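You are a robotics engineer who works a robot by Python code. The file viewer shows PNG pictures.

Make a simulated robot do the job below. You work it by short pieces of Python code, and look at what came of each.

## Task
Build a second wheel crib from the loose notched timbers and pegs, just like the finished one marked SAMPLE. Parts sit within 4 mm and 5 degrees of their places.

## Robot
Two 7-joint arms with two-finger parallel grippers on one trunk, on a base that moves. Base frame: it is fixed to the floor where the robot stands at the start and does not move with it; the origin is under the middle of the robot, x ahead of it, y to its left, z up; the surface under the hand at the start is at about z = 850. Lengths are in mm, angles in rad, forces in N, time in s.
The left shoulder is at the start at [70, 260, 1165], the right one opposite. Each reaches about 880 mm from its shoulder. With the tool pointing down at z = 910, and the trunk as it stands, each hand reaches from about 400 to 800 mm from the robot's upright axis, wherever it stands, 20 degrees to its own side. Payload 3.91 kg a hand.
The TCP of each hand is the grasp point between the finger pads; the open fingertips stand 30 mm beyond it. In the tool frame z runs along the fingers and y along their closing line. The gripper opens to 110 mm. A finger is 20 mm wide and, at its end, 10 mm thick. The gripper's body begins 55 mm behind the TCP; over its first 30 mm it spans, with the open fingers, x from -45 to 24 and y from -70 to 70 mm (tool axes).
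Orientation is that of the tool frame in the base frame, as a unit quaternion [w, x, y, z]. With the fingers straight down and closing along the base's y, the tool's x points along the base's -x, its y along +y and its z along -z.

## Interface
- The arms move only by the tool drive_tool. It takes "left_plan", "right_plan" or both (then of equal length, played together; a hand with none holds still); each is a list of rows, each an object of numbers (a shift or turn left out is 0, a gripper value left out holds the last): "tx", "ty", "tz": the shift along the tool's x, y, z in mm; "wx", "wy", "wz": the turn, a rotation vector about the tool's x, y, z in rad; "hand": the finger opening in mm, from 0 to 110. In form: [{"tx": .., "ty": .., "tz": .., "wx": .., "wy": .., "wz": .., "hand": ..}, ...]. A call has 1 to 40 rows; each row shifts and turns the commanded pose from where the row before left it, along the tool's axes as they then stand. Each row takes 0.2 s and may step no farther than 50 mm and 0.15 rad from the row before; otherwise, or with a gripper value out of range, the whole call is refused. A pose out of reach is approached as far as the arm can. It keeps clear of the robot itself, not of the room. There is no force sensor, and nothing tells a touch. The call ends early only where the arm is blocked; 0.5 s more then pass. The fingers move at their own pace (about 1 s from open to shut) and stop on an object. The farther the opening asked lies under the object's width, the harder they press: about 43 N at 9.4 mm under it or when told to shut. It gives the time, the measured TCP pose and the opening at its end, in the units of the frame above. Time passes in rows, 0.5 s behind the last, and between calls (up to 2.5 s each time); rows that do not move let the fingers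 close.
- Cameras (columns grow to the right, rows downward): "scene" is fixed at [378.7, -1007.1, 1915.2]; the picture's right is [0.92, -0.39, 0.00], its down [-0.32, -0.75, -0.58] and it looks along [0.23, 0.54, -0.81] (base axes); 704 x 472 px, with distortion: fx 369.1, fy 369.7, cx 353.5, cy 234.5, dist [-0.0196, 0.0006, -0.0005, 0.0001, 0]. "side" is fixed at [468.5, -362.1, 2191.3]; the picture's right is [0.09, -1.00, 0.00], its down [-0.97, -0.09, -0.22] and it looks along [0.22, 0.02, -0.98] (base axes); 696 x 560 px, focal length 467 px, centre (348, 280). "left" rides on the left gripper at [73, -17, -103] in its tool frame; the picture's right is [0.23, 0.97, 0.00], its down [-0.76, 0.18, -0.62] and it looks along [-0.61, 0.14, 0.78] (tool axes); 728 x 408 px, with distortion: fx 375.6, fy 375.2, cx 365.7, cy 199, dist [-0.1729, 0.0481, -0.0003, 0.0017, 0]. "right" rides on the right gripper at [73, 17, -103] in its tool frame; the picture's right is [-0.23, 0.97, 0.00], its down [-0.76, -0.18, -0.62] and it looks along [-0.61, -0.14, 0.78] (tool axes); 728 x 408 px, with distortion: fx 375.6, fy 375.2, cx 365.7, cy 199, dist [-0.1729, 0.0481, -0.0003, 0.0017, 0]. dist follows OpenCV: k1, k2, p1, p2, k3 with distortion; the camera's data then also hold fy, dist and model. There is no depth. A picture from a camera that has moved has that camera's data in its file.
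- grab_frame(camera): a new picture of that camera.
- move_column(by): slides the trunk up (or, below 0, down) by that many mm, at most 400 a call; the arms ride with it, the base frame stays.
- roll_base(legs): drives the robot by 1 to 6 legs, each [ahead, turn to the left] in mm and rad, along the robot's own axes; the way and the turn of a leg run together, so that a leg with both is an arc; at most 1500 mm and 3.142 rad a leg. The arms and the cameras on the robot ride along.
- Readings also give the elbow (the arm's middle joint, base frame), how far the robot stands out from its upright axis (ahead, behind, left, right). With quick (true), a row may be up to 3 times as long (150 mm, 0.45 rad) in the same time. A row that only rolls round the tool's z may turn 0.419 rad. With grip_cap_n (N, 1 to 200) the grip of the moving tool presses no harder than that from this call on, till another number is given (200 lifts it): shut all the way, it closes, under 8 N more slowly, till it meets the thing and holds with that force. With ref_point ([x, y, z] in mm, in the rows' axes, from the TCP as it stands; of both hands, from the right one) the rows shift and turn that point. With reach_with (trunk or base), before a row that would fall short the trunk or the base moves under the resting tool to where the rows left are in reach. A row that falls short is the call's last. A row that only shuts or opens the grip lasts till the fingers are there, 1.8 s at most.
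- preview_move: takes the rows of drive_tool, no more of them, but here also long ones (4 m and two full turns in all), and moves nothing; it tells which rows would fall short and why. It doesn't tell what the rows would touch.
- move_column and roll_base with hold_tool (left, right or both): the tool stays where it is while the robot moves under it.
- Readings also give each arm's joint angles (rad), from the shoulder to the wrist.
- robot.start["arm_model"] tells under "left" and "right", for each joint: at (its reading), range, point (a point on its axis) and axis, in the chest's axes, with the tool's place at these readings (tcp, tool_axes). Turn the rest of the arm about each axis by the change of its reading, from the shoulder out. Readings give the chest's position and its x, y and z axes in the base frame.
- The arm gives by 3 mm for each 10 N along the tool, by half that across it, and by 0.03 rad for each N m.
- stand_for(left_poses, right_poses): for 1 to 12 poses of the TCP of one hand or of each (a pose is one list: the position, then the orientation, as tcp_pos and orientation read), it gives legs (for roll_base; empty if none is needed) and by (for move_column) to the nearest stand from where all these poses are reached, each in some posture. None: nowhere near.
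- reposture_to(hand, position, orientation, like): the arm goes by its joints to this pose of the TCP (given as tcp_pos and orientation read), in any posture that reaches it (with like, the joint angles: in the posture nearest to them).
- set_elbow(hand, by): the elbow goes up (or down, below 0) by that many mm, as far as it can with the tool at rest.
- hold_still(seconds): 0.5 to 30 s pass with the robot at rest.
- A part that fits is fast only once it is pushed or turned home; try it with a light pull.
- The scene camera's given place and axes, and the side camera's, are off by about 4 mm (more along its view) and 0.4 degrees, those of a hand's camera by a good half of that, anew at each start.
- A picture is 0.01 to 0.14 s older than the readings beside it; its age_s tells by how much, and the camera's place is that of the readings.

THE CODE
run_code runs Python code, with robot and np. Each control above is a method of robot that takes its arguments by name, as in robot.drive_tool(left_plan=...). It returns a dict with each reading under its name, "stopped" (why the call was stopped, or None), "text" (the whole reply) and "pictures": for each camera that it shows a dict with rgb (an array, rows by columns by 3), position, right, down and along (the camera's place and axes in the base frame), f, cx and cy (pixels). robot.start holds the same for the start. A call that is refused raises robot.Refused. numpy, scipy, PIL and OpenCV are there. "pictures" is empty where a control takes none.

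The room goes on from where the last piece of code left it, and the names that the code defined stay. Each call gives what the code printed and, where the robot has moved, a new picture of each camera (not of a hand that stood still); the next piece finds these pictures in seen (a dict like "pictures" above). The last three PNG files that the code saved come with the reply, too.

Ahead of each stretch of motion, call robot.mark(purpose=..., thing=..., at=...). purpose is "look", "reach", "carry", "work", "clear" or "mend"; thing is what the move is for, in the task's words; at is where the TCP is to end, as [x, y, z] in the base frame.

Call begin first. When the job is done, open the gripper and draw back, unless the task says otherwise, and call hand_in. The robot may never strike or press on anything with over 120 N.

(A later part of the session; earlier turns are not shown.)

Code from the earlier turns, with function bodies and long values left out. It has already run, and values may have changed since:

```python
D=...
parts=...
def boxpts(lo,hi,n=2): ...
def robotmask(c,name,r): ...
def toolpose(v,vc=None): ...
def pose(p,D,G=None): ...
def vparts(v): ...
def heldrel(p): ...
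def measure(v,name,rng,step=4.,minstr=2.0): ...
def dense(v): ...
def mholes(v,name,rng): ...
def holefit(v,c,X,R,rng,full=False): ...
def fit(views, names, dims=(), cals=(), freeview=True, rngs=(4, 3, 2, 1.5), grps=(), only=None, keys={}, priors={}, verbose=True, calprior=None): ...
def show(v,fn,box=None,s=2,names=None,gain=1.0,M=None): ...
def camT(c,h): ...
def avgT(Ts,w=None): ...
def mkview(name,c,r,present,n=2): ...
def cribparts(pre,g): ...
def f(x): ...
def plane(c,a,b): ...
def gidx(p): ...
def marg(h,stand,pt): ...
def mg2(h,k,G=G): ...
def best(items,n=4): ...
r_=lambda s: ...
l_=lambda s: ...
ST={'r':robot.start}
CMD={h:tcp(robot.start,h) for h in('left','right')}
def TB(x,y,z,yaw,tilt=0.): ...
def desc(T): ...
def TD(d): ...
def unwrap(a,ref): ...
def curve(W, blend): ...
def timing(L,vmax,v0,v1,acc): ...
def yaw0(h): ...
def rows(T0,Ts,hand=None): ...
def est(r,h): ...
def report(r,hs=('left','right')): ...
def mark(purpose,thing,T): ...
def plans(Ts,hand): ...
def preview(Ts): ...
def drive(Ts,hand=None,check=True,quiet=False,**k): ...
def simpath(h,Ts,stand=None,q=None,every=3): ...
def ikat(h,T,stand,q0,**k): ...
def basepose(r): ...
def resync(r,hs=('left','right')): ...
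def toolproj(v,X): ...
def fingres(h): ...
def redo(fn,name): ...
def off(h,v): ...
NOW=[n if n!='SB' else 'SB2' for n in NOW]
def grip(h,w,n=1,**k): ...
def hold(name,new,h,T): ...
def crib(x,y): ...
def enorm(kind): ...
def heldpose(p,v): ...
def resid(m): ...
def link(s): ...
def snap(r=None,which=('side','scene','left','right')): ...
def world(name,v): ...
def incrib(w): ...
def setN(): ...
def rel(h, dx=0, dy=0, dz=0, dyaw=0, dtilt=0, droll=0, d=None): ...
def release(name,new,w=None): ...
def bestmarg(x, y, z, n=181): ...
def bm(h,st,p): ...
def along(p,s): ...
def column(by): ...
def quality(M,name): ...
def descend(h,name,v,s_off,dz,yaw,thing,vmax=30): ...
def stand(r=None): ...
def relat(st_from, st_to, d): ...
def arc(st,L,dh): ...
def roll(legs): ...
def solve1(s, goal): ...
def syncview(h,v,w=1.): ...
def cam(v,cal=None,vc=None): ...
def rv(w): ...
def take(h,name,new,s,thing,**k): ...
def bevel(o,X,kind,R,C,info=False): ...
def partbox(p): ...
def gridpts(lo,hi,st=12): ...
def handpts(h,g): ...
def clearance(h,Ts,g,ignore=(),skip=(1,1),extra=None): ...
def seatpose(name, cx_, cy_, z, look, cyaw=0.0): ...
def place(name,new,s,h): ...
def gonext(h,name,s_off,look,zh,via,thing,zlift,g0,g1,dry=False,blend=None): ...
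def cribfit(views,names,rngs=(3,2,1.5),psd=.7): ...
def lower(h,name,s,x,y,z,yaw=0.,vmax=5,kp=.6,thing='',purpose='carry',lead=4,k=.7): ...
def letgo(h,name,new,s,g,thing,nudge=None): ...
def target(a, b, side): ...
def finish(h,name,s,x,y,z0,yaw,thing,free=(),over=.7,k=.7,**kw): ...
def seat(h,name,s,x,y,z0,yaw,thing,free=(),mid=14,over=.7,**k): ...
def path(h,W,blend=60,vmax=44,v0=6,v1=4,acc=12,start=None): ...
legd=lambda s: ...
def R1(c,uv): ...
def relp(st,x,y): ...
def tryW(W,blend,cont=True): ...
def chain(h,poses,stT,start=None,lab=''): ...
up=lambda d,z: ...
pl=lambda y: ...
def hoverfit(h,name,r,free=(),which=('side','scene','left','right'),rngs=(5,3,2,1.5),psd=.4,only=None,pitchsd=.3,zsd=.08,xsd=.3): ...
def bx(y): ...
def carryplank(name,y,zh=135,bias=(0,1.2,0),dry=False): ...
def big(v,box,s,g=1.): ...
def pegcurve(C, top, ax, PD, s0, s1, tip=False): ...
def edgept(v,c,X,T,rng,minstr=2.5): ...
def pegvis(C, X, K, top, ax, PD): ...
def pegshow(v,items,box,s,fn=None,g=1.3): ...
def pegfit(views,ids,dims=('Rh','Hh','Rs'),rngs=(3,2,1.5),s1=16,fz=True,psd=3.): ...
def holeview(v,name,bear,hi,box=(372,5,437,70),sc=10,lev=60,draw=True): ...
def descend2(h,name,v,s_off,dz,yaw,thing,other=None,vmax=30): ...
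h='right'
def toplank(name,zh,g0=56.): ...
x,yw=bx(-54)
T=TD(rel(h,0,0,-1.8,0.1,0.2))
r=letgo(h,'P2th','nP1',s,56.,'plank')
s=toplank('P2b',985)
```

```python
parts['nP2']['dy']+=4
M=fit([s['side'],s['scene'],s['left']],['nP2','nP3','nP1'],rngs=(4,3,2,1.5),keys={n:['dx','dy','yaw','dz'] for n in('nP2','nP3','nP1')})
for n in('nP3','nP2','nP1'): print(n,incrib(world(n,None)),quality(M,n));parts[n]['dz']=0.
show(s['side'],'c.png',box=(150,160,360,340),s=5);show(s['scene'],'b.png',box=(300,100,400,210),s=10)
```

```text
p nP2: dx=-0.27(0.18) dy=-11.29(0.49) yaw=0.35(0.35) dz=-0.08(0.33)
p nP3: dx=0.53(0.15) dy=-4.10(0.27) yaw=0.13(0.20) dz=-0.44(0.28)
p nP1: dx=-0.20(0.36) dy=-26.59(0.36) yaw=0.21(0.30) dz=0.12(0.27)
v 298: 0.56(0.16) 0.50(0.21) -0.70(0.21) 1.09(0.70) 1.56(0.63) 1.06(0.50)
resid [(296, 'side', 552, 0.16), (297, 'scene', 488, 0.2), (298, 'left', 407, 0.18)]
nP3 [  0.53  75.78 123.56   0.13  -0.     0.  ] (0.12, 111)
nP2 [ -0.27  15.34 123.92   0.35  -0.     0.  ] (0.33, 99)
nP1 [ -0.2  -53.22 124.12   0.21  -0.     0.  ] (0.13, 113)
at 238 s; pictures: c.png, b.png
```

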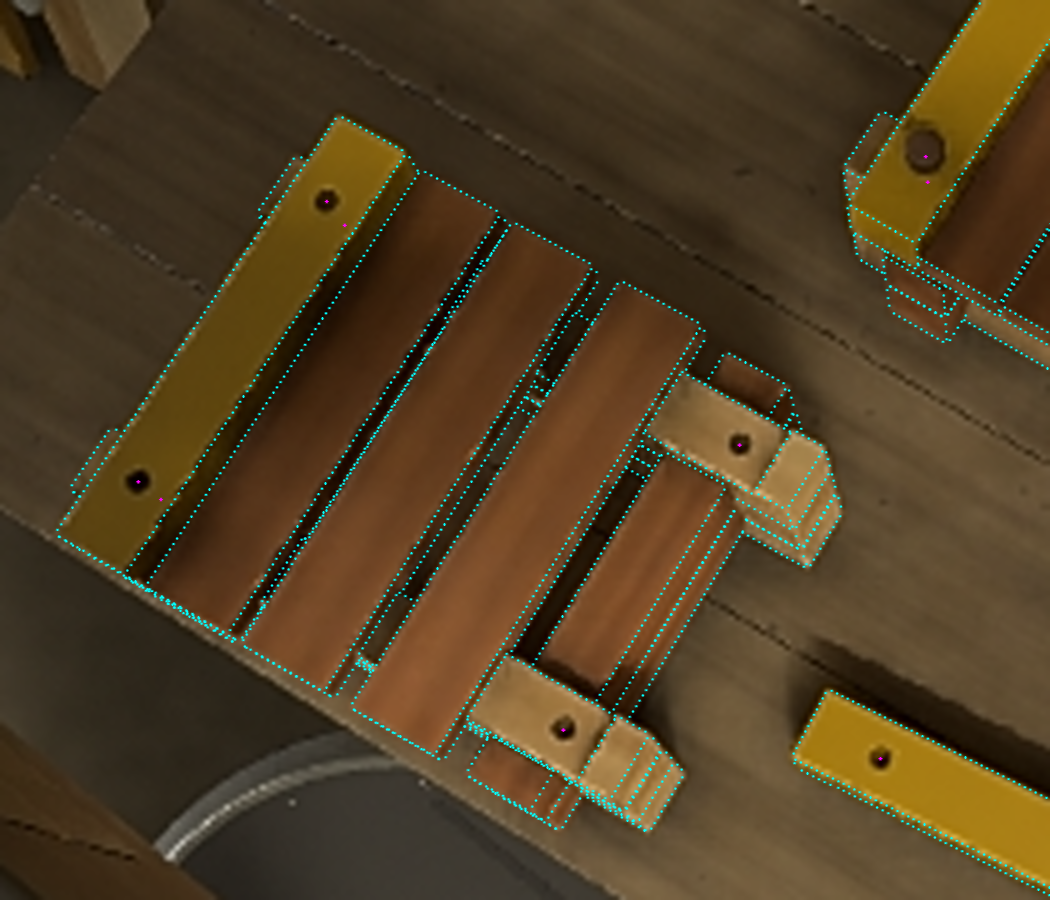

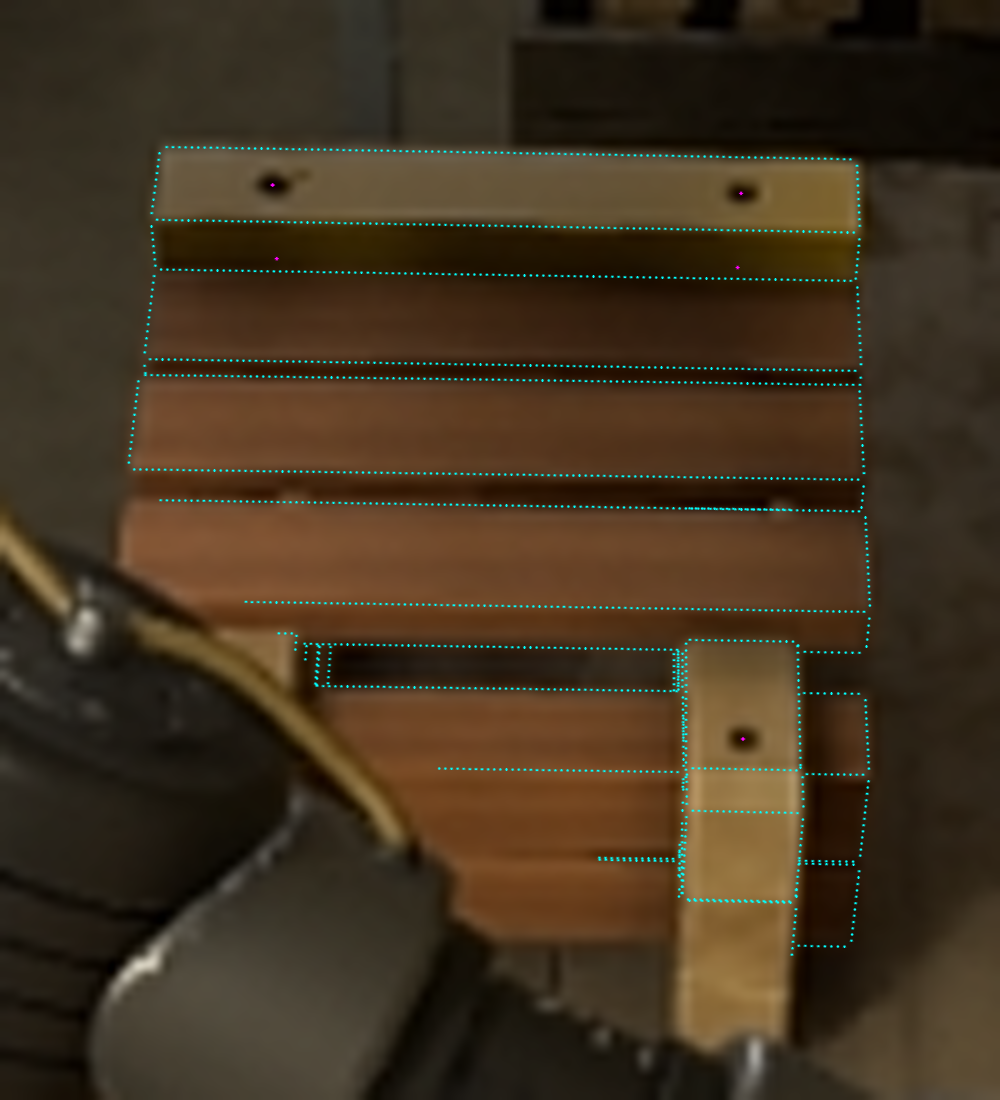

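```python
s,ok=descend2(h,'P2b',s[h],0,35.5,parts['P2b']['yaw'],'plank')
if ok:
    s2=take(h,'P2b','P2bh',s,'plank')
    if abs(ST['r']['right_finger_gap']-51.5)<1: s=carryplank('P2bh',-119.2,zh=143,bias=(-1.2,.8,0))
else: show(s[h],'a.png')
```

```text
t 239.9 stopped None base [367.7 347.6] -6.14 chest z 1374.1
right cmd [ 855.85 -278.39  882.81  101.95   -0.11   -0.08] gap 72.6 q [ 1.28  0.72 -2.13  0.69 -0.87  0.39 -0.14]
   read [-0.72 -1.24 -1.21  0.08  0.09  0.24] fk [-2.64 -1.   -0.13  0.15  0.12  0.2 ]
p P2b: x=855.95(0.20) y=-281.23(0.40) yaw=102.04(0.12)
v 300: -0.34(0.22) 0.19(0.21) 0.71(0.20) -0.80(1.19) 2.84(0.68) -0.78(0.86)
resid [(300, 'right', 298, 0.27), (301, 'side', 552, 0.17), (302, 'scene', 498, 0.22)]
moved 0.43 0.14 along 1.46 lateral 1.49 dz -1.21 dyaw -0.07 quality (0.27, 122) off [-1.67 -1.71 -0.02  0.02  0.21  0.09]
t 241.1 stopped None base [367.7 347.6] -6.14 chest z 1374.1
right cmd [ 855.85 -278.39  882.81  101.95   -0.11   -0.08] gap 51.6 q [ 1.28  0.71 -2.13  0.67 -0.88  0.4  -0.14]
   read [-0.71 -0.57  0.49 -0.24  0.06 -0.17] fk [-1.73 -1.47  0.96 -0.26  0.23 -0.12]
held {'kind': 'plank', 'hand': 'right', 'x': -1.3981450179261667, 'y': 0.0, 'z': -34.296279404783036, 'yaw': 0.0, 'pitch': -0.10629118008229518, 'roll': 0.0} was y -1.49 yaw 0.07
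p P2bh: x=-1.40(0.30) y=0.03(0.07) yaw=0.04(0.07) z=-34.43(0.18)
v 303: 0.12(0.31) -1.18(0.22) -0.68(0.26) -3.74(1.21) -1.05(0.77) 3.95(1.02)
resid [(303, 'right', 274, 0.38)]
(0.68, 75)
17
clear K:32 K:32 K:32 K:41 K:54 K:64 K:76 sCr:66 sCr:29 sCr:33 sP1:53 n5n:43 n5n:42 n5f:40 n5f:31 nP1:13 nP1:4
every row is in reach
t 245.0 stopped None base [367.7 347.6] -6.14 chest z 1372.8
right cmd [ 719.76  190.97 1025.92 -178.38    0.11    0.  ] gap 51.6 q [ 1.61  0.23 -1.99  2.21 -1.21 -0.21  0.23]
   read [ 0.03  0.32 -0.62 -0.44 -0.24  0.09] fk [-0.83 -0.71 -2.64 -0.33 -0.23  0.05]
p P2bh: x=-1.38(0.28) y=-0.03(0.06) z=-34.45(0.07) yaw=0.03(0.05) pitch=0.04(0.16)
p n5n: dx=0.09(0.21) dy=0.59(0.12) yaw=90.07(0.06)
p n5f: dx=0.27(0.15) dy=-0.03(0.14) yaw=89.84(0.05)
v 306: 0.69(0.16) 0.55(0.17) -0.55(0.22) 0.71(0.61) 1.44(0.63) 0.63(0.55)
v 307: -0.25(0.13) -0.96(0.09) 0.01(0.07) 0.17(0.44) 0.65(1.04) 0.72(0.52)
resid [(304, 'side', 396, 0.19), (305, 'scene', 463, 0.24), (306, 'left', 415, 0.25), (307, 'right', 379, 0.47)]
held in crib [  -1.54 -119.09  142.49   -0.46   -0.01   -0.03] (0.31, 132) off [-0.37 -0.8  -0.48 -0.4  -0.16  0.03]
   n5n [-89.91   0.59   0.07] (0.1, 19)
   n5f [90.27 -0.03 -0.16] (0.1, 50)
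at 245 s; pictures: scene, right, side, a.png, b.png, c.png
```

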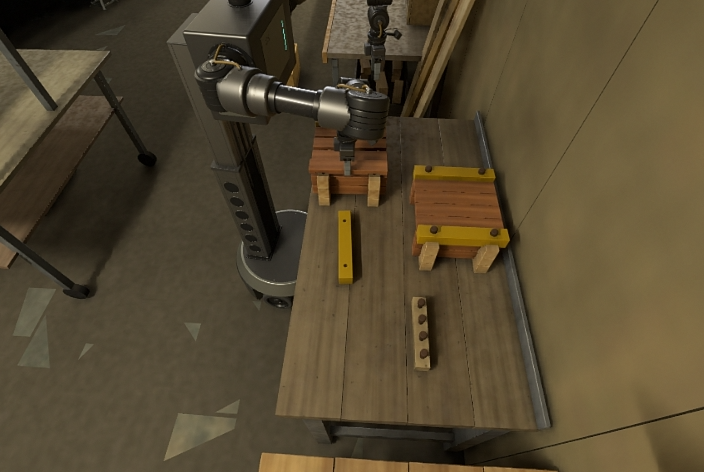

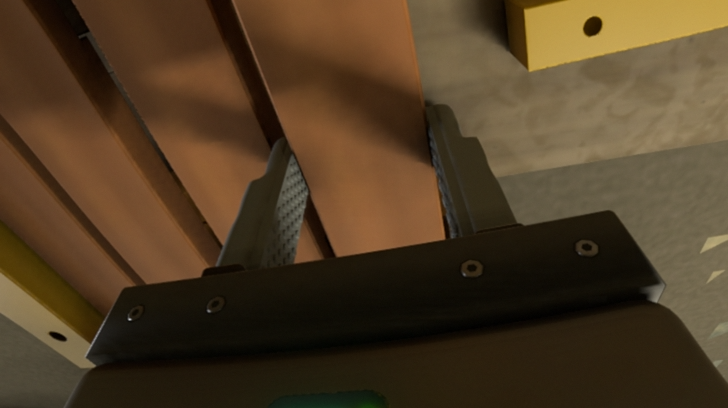

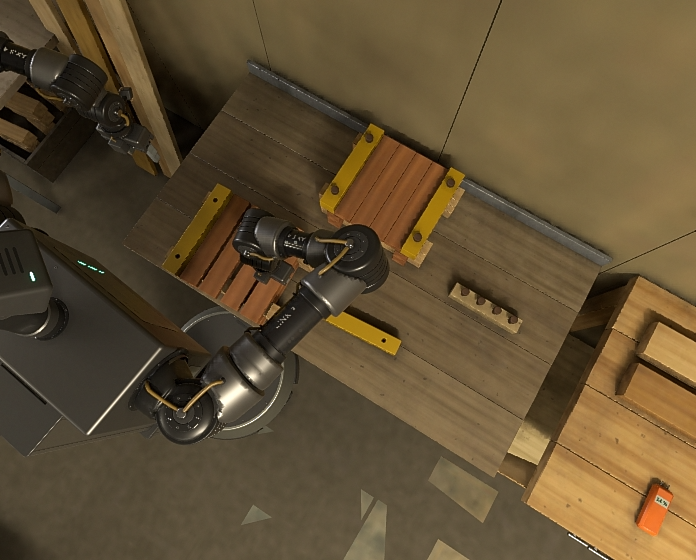

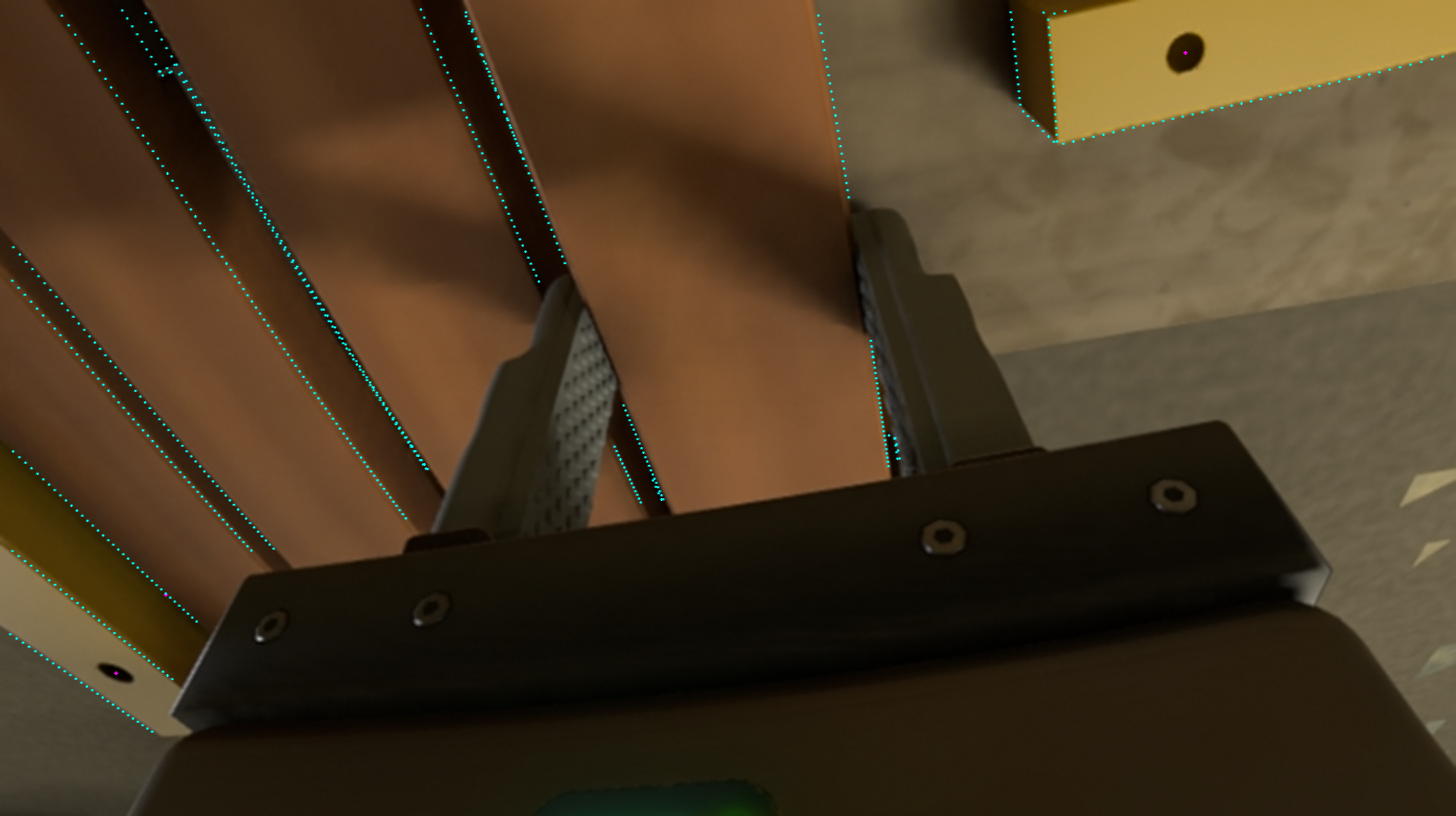

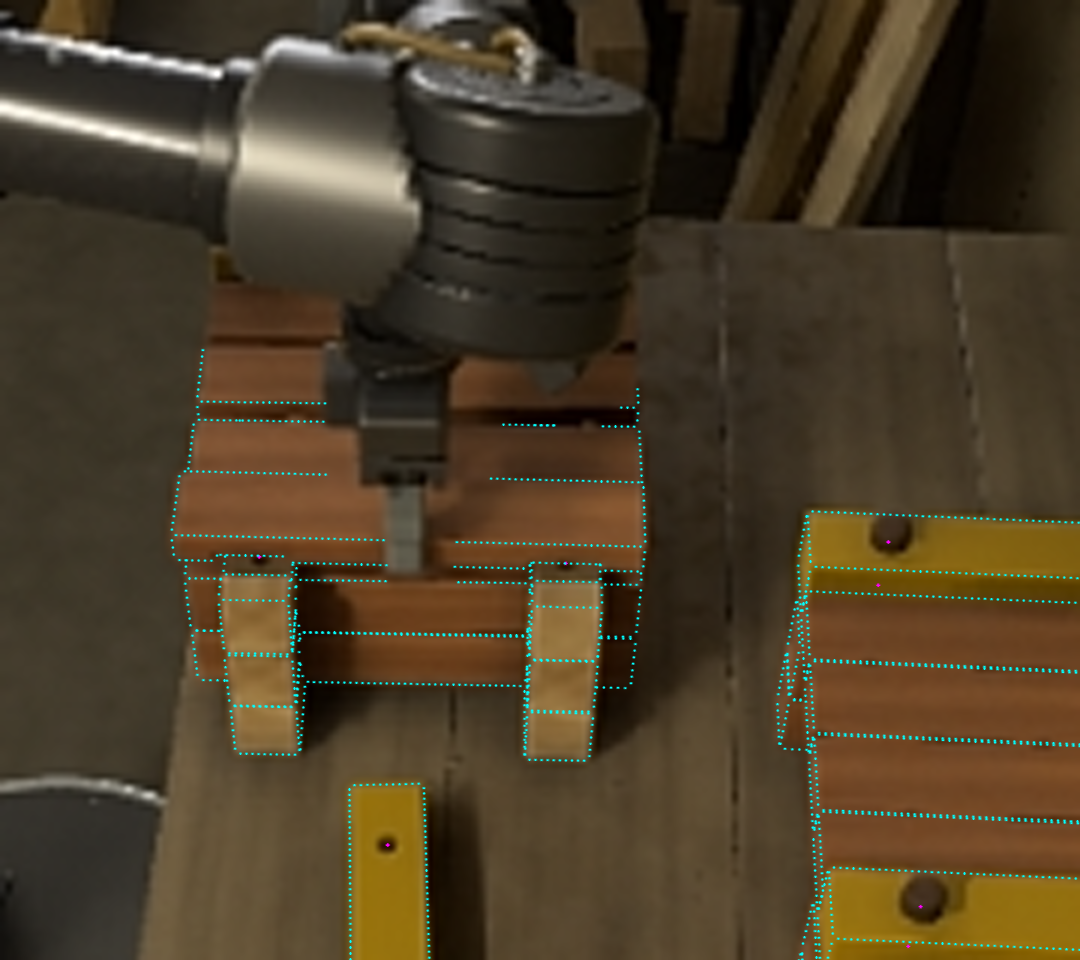

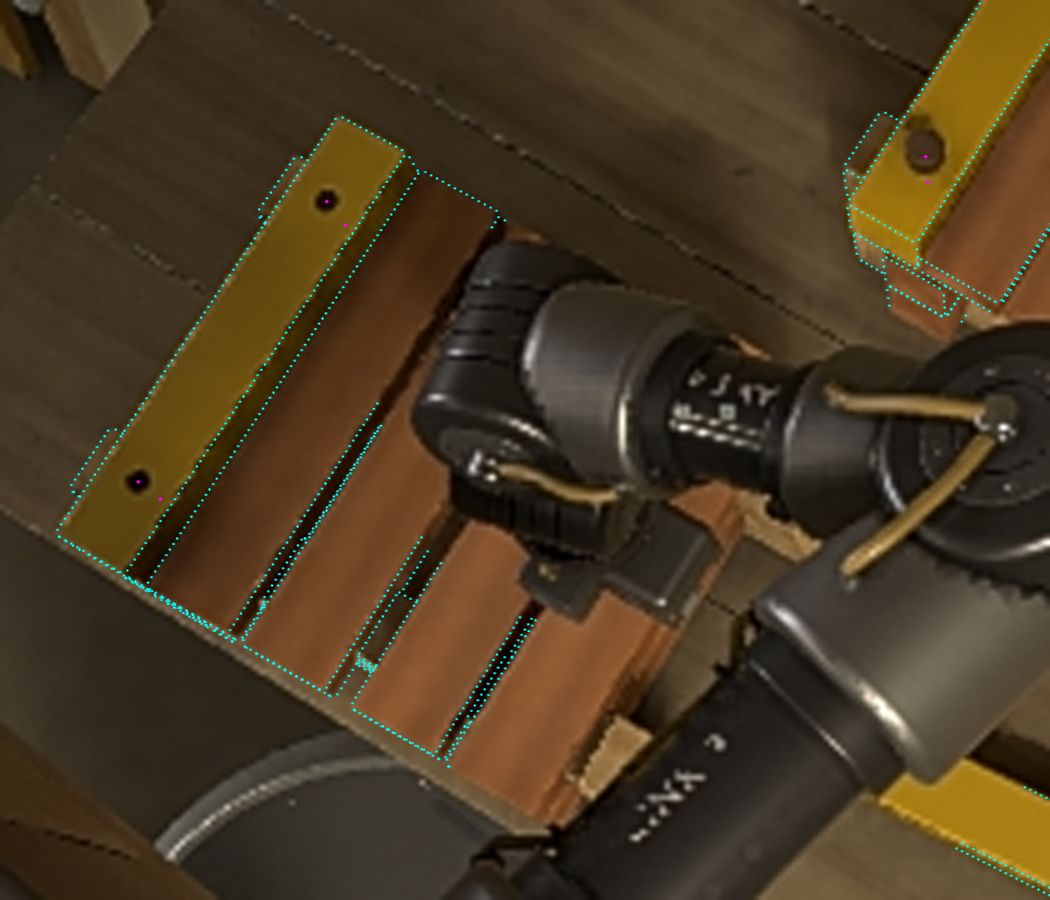

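```python
s,M=hoverfit(h,'P2bh',ST['r'],free=['n5n','n5f','nP1'],psd=.25,rngs=(3,2,1.5),xsd=.8,zsd=.5)
x,yw=bx(-119);print(x,yw)
s,ok=finish(h,'P2bh',s,x,-119.2,124,yw,'plank',free=['n5n','n5f','nP1'],k=.7,over=1.0)
show(s['right'],'a.png');show(s['scene'],'b.png',box=(300,120,400,210),s=10)
```

```text
p P2bh: x=-1.32(0.54) y=-0.03(0.06) z=-34.50(0.17) yaw=0.03(0.05) pitch=0.08(0.16)
p n5n: dx=0.12(0.22) dy=0.59(0.12) yaw=90.09(0.06)
p n5f: dx=0.27(0.15) dy=-0.03(0.14) yaw=89.84(0.05)
p nP1: dx=-0.17(0.21) dy=-26.90(0.13) yaw=0.18(0.06)
v 310: 0.64(0.17) 0.51(0.18) -0.59(0.22) 0.76(0.63) 1.55(0.64) 0.75(0.60)
v 311: -0.29(0.13) -1.05(0.10) -0.05(0.08) 0.59(0.47) 0.76(1.04) 0.49(0.53)
resid [(308, 'side', 395, 0.2), (309, 'scene', 463, 0.24), (310, 'left', 413, 0.23), (311, 'right', 387, 0.42)]
held in crib [  -1.58 -119.18  142.38   -0.47    0.01   -0.05] (0.31, 133) off [-0.36 -0.91 -0.55 -0.41 -0.17  0.05]
   n5n [-89.88   0.59   0.09] (0.13, 18)
   n5f [90.27 -0.03 -0.16] (0.1, 48)
   nP1 [ -0.17 -53.53   0.18] (0.69, 103)
0.12295054594288501 -0.03653275185919824
t 246.5 stopped None base [367.7 347.6] -6.14 chest z 1372.9
right cmd [ 721.11  191.   1006.55 -177.95    0.1     0.  ] gap 51.6 q [ 1.57  0.23 -2.01  2.17 -1.2  -0.24  0.18]
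   read [ 0.55 -0.13  0.45 -0.29 -0.1  -0.  ] fk [ 1.26 -0.56 -0.6  -0.31 -0.09 -0.05]
p P2bh: x=-1.31(0.28) y=-0.02(0.06) z=-34.52(0.08) yaw=0.03(0.05) pitch=0.12(0.18)
p n5n: dx=0.12(0.22) dy=0.56(0.21) yaw=90.09(0.06)
p n5f: dx=0.31(0.16) dy=-0.03(0.14) yaw=89.84(0.05)
p nP1: dx=-0.13(0.21) dy=-26.79(0.13) yaw=0.17(0.06)
v 314: 0.79(0.19) 0.67(0.18) -0.62(0.22) 0.50(0.64) 1.62(0.68) 0.51(0.68)
v 315: 0.32(0.12) -1.10(0.10) 0.41(0.08) -0.40(0.47) 0.07(1.04) -0.44(0.56)
resid [(312, 'side', 414, 0.21), (313, 'scene', 455, 0.22), (314, 'left', 402, 0.27), (315, 'right', 440, 0.41)]
held in crib [   1.01 -119.57  124.34    0.03    0.16    0.05] (0.3, 132) off [ 0.81 -1.19  0.81 -0.34 -0.06 -0.05]
   n5n [-89.88   0.56   0.09] (0.07, 13)
   n5f [90.31 -0.03 -0.16] (0.12, 47)
   nP1 [ -0.13 -53.41   0.17] (0.37, 179)
seated True
at 247 s; pictures: scene, right, side, a.png, b.png
```

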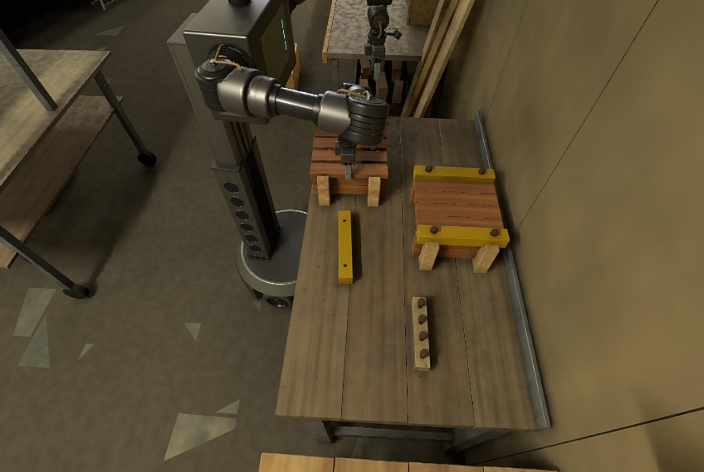

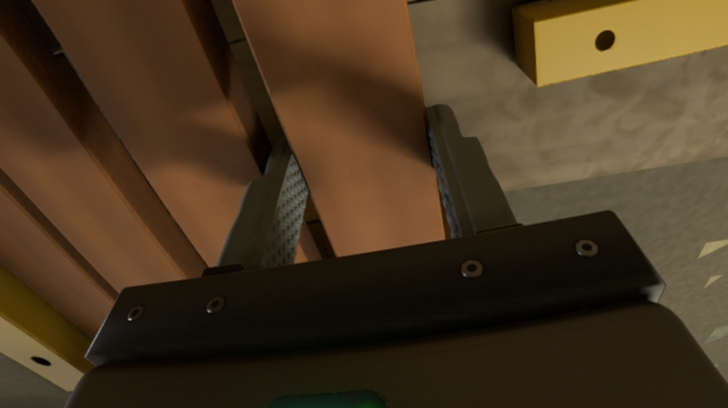

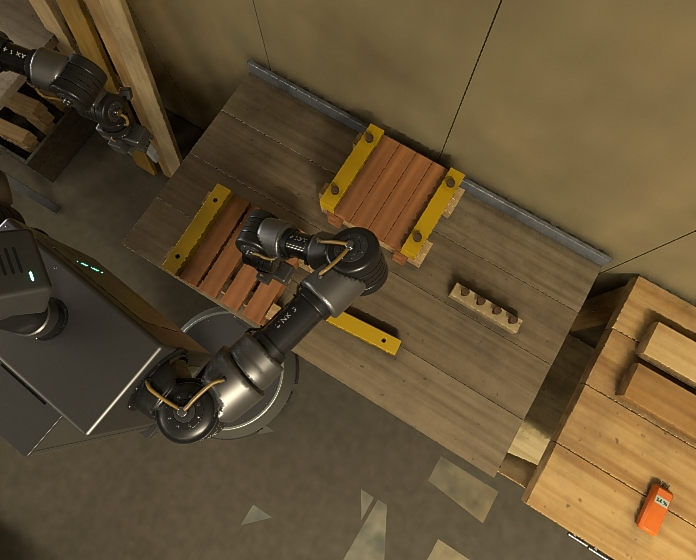

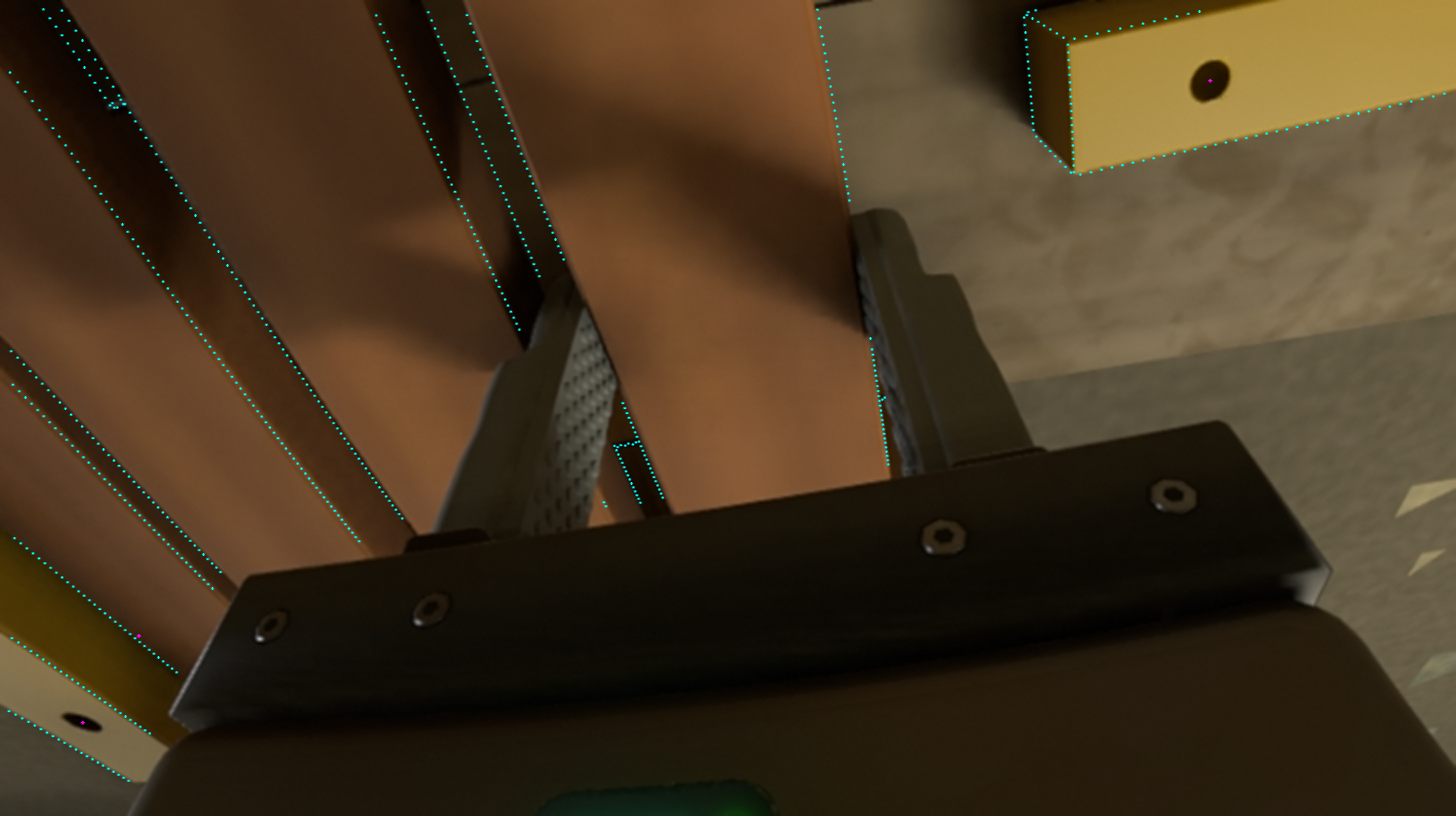

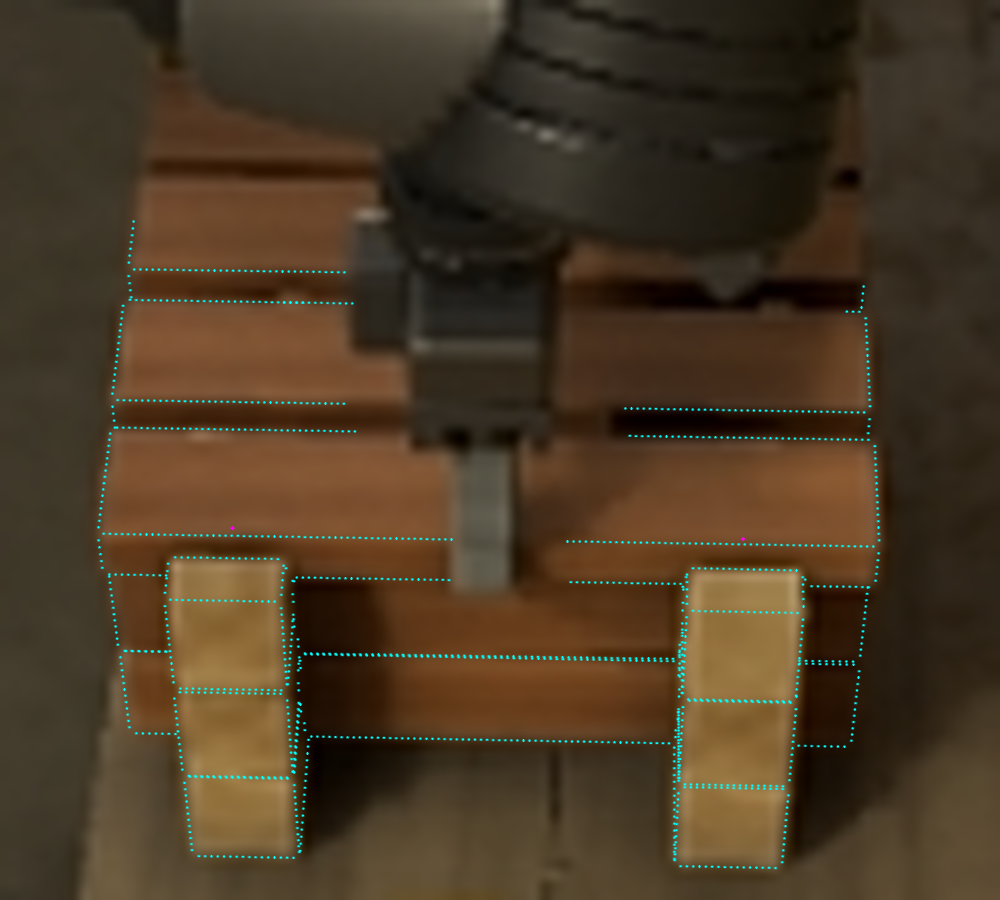

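```python
r=letgo(h,'P2bh','nP0',s,56.,'plank')
c=desc(CMD[h]);p=parts['Y1'];gx,gy=along(p,-44);yw=unwrap(p['yaw'],c[3]-80)
Ts=path(h,[[c[0],c[1],1058,c[3]],[gx,gy+110,1040,c[3]+.7*(yw-c[3])],[gx,gy,985,yw]],blend=[(22,60),100],vmax=45)
clearance(h,Ts,56);pr=preview({h:Ts})
mark('reach','curb',Ts[-1]);r=drive({h:Ts},hand={h:{4:64}})
s=snap(r);M=fit([s[h],s['side'],s['scene']],['Y1'],rngs=(5,3,2,1.5),only=[n for n in NOW if n[0]!='n' and n not in('SA','SBp')]);print('off',off(h,s[h]),quality(M,'Y1'))
cribfit([s['side'],s['scene'],s['left']],['nCl','nP3','nP2','nP1','nP0','n5n','n5f'],psd=.6,rngs=(4,3,2,1.5))
show(s['right'],'a.png');show(s['side'],'c.png',box=(150,160,360,340),s=5)
```

```text
t 247.1 stopped None base [367.7 347.6] -6.14 chest z 1372.7
right cmd [ 721.11  191.   1006.55 -177.95    0.1     0.  ] gap 55.5 q [ 1.57  0.23 -2.01  2.16 -1.2  -0.24  0.18]
   read [ 1.22 -0.8  -0.35 -0.29 -0.08 -0.11] fk [ 1.58 -1.03 -2.03 -0.35 -0.09 -0.19]
clear nP0:0 nP0:17 nP0:32 nP0:31 nP0:29 nP0:32 nP0:49 nP0:70 n5f:87 n5f:110 Y1:102 Y1:89 Y1:77 Y1:70 Y1:66
every row is in reach
t 250.6 stopped None base [367.7 347.6] -6.14 chest z 1373.3
right cmd [726.95 -93.62 985.    94.62   0.     0.  ] gap 64.4 q [ 1.58  1.03 -2.1   2.01 -1.09 -0.21  0.74]
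   read [-1.48 -1.59 -0.7   0.03 -0.13 -0.19] fk [-0.31 -2.53 -3.01  0.11  0.   -0.19]
p Y1: x=723.26(0.18) y=-49.89(0.33) yaw=94.64(0.11)
v 319: -0.01(0.22) -0.92(0.24) -0.63(0.23) -1.84(0.81) 0.81(0.97) -0.56(0.97)
resid [(319, 'right', 294, 0.36), (316, 'side', 286, 0.16), (317, 'scene', 325, 0.25)]
off [-0.72 -2.82 -1.78 -0.02  0.07 -0.18] (0.35, 147)
   nCl [  0.14 127.48 124.    -0.08] (0.22, 177)
   nP3 [  0.59  75.87 124.     0.22] (0.18, 110)
   nP2 [ -0.24  15.24 124.     0.35] (0.35, 96)
   nP1 [ -0.07 -51.3  124.     0.17] (0.44, 102)
   nP0 [   0.83 -119.5   124.      0.16] (0.24, 64)
   n5n [-89.99   0.22  92.     0.1 ] (0.3, 11)
   n5f [90.07 -0.05 92.   -0.21] (0.08, 53)
at 251 s; pictures: scene, right, side, a.png, c.png
```

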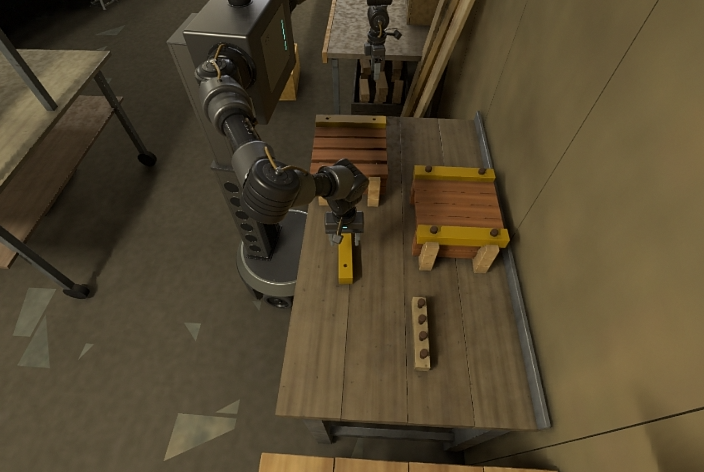

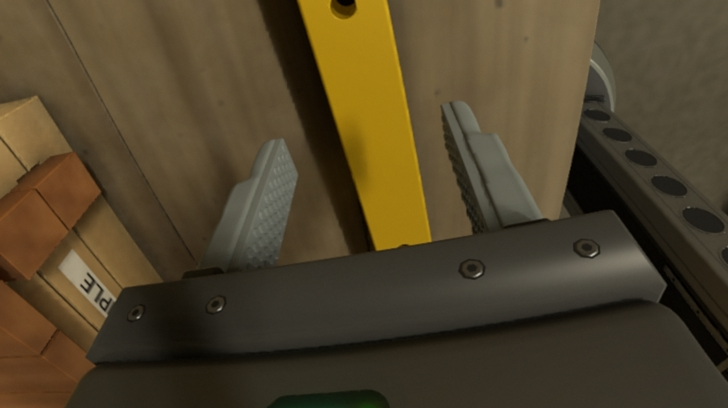

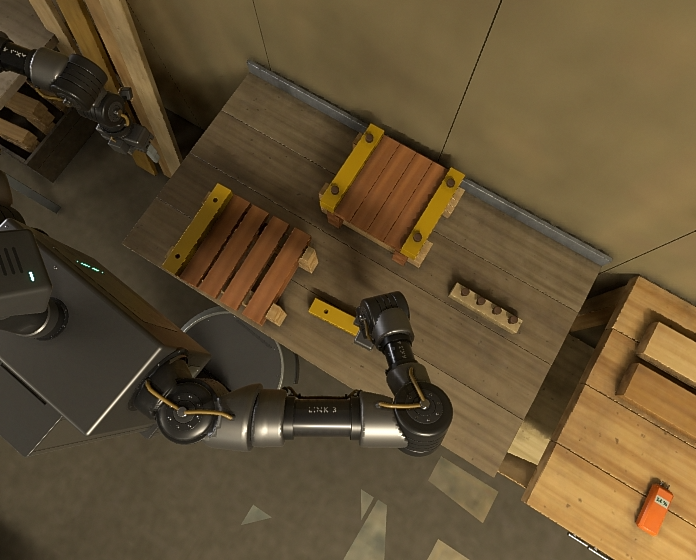

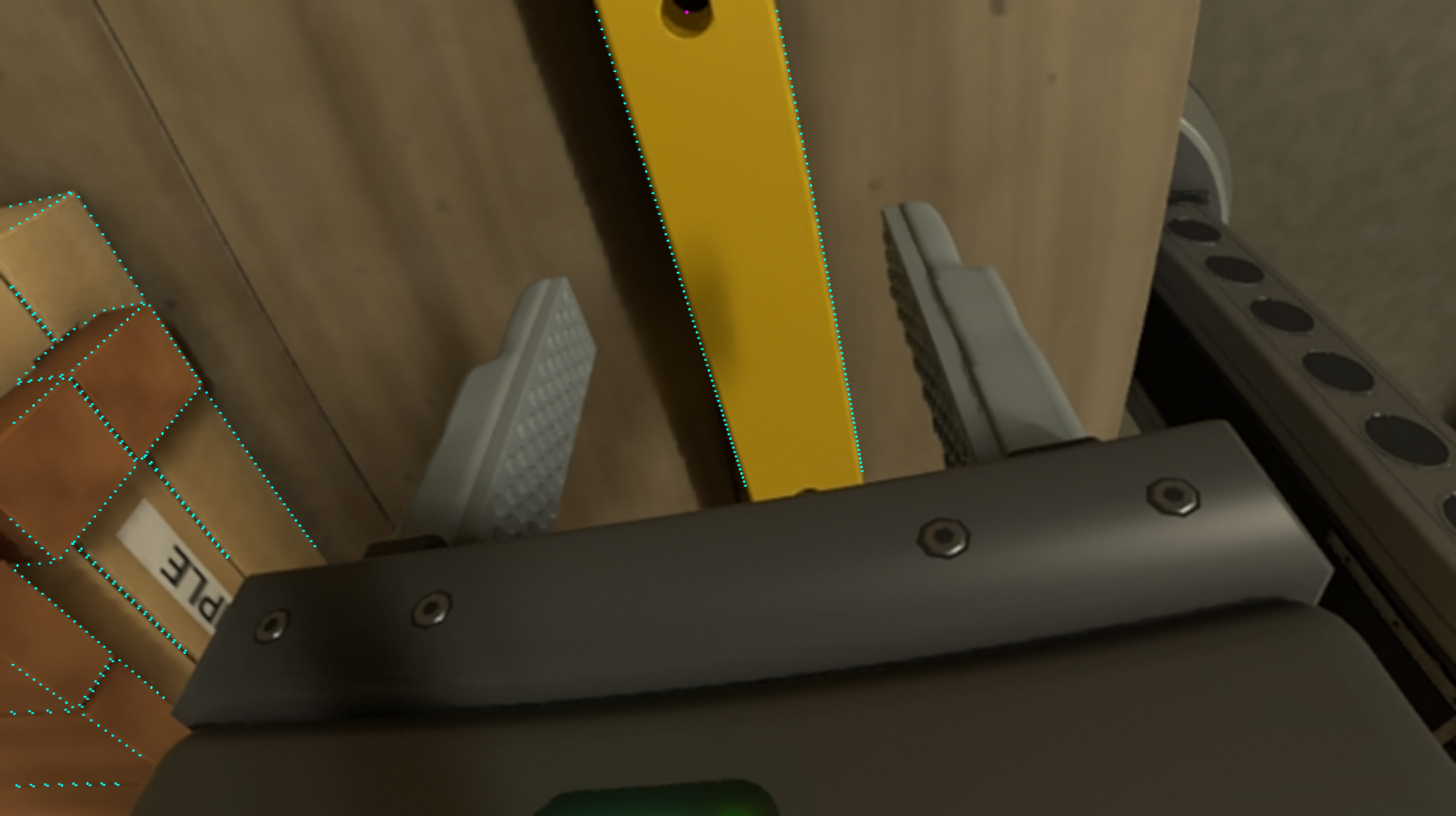

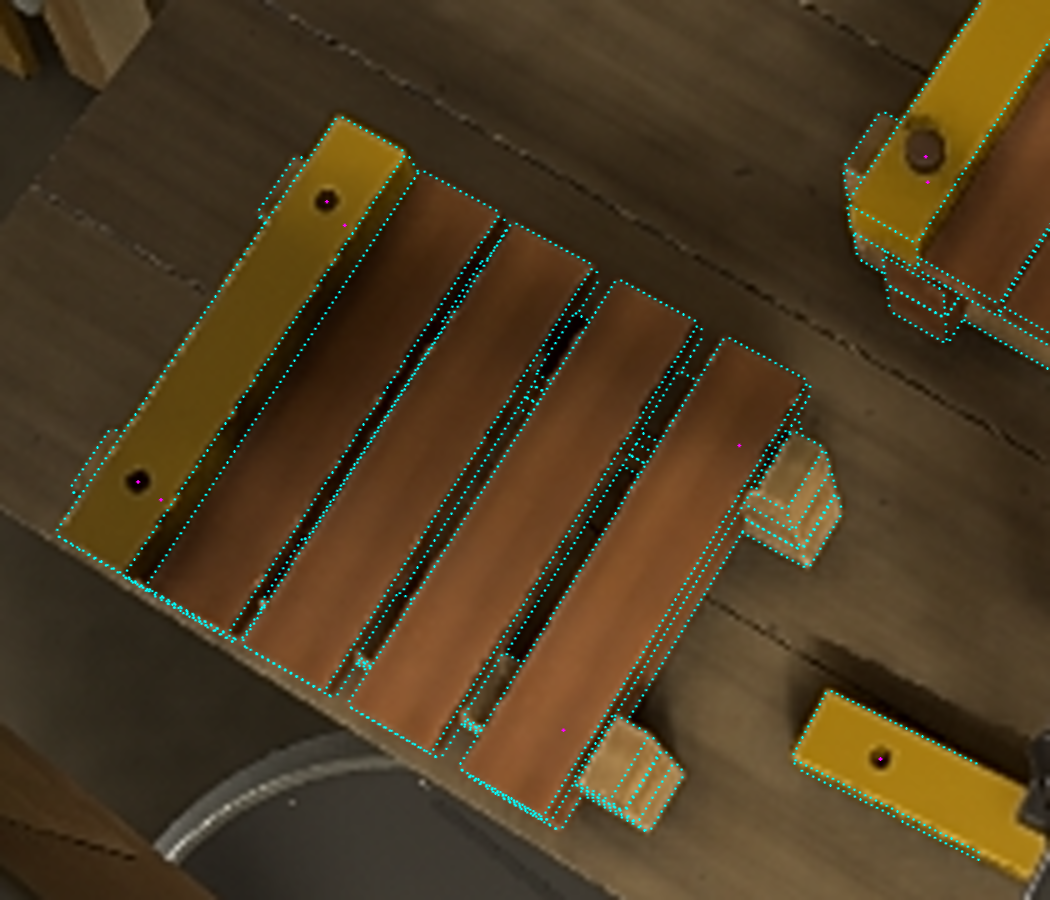

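```python
s,ok=descend2(h,'Y1',s[h],-44,52.5,parts['Y1']['yaw'],'curb')
dz=desc(toolpose(s[h]))[2]-D['zt'];print(dz)
if ok and 51.3<dz<55.5: s2=take(h,'Y1','Y1h',s,'curb');show(s2[h],'a.png')
else: show(s[h],'a.png')
```

```text
t 252.2 stopped None base [367.7 347.6] -6.14 chest z 1373.5
right cmd [727.39 -91.2  902.6   94.66  -0.05   0.12] gap 64.4 q [ 1.4   0.95 -2.14  1.84 -0.9  -0.28  0.64]
   read [ 1.13 -1.85  0.7  -0.01  0.09  0.13] fk [ 1.03 -1.83  0.39  0.02  0.07  0.13]
p Y1: x=723.07(0.22) y=-49.74(0.22) yaw=94.62(0.09)
v 320: -0.18(0.25) -0.67(0.20) -0.22(0.23) 0.07(1.23) 1.68(0.91) 0.30(0.90)
resid [(320, 'right', 133, 0.19), (321, 'side', 514, 0.19), (322, 'scene', 484, 0.25)]
moved -0.19 0.15 along -44.28 lateral -1.25 dz 1.52 dyaw 0.08 quality (0.13, 105) off [ 0.48 -2.57 -0.08  0.03  0.12 -0.01]
54.02496217537691
t 253.3 stopped None base [367.7 347.6] -6.14 chest z 1373.5
right cmd [727.39 -91.2  902.6   94.66  -0.05   0.12] gap 43.4 q [ 1.39  0.95 -2.14  1.84 -0.9  -0.28  0.64]
   read [ 1.35 -1.86  0.6  -0.01  0.12 -0.03] fk [ 0.39 -1.73 -0.34 -0.01  0.08  0.02]
held {'kind': 'curb', 'hand': 'right', 'x': 44.34200801943486, 'y': 0.0, 'z': -53.96915423277931, 'yaw': 0.0, 'pitch': -0.06880287648582203, 'roll': 0.0} was y 1.3 yaw -0.08
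p Y1h: x=44.33(0.07) y=-0.17(0.06) yaw=0.12(0.06) z=-53.99(0.17)
v 323: -0.38(0.54) -0.62(0.28) -0.22(0.36) -0.53(1.24) 0.41(1.13) 0.34(1.16)
resid [(323, 'right', 105, 0.26)]
(0.27, 53)
at 253 s; pictures: scene, right, side, a.png
```

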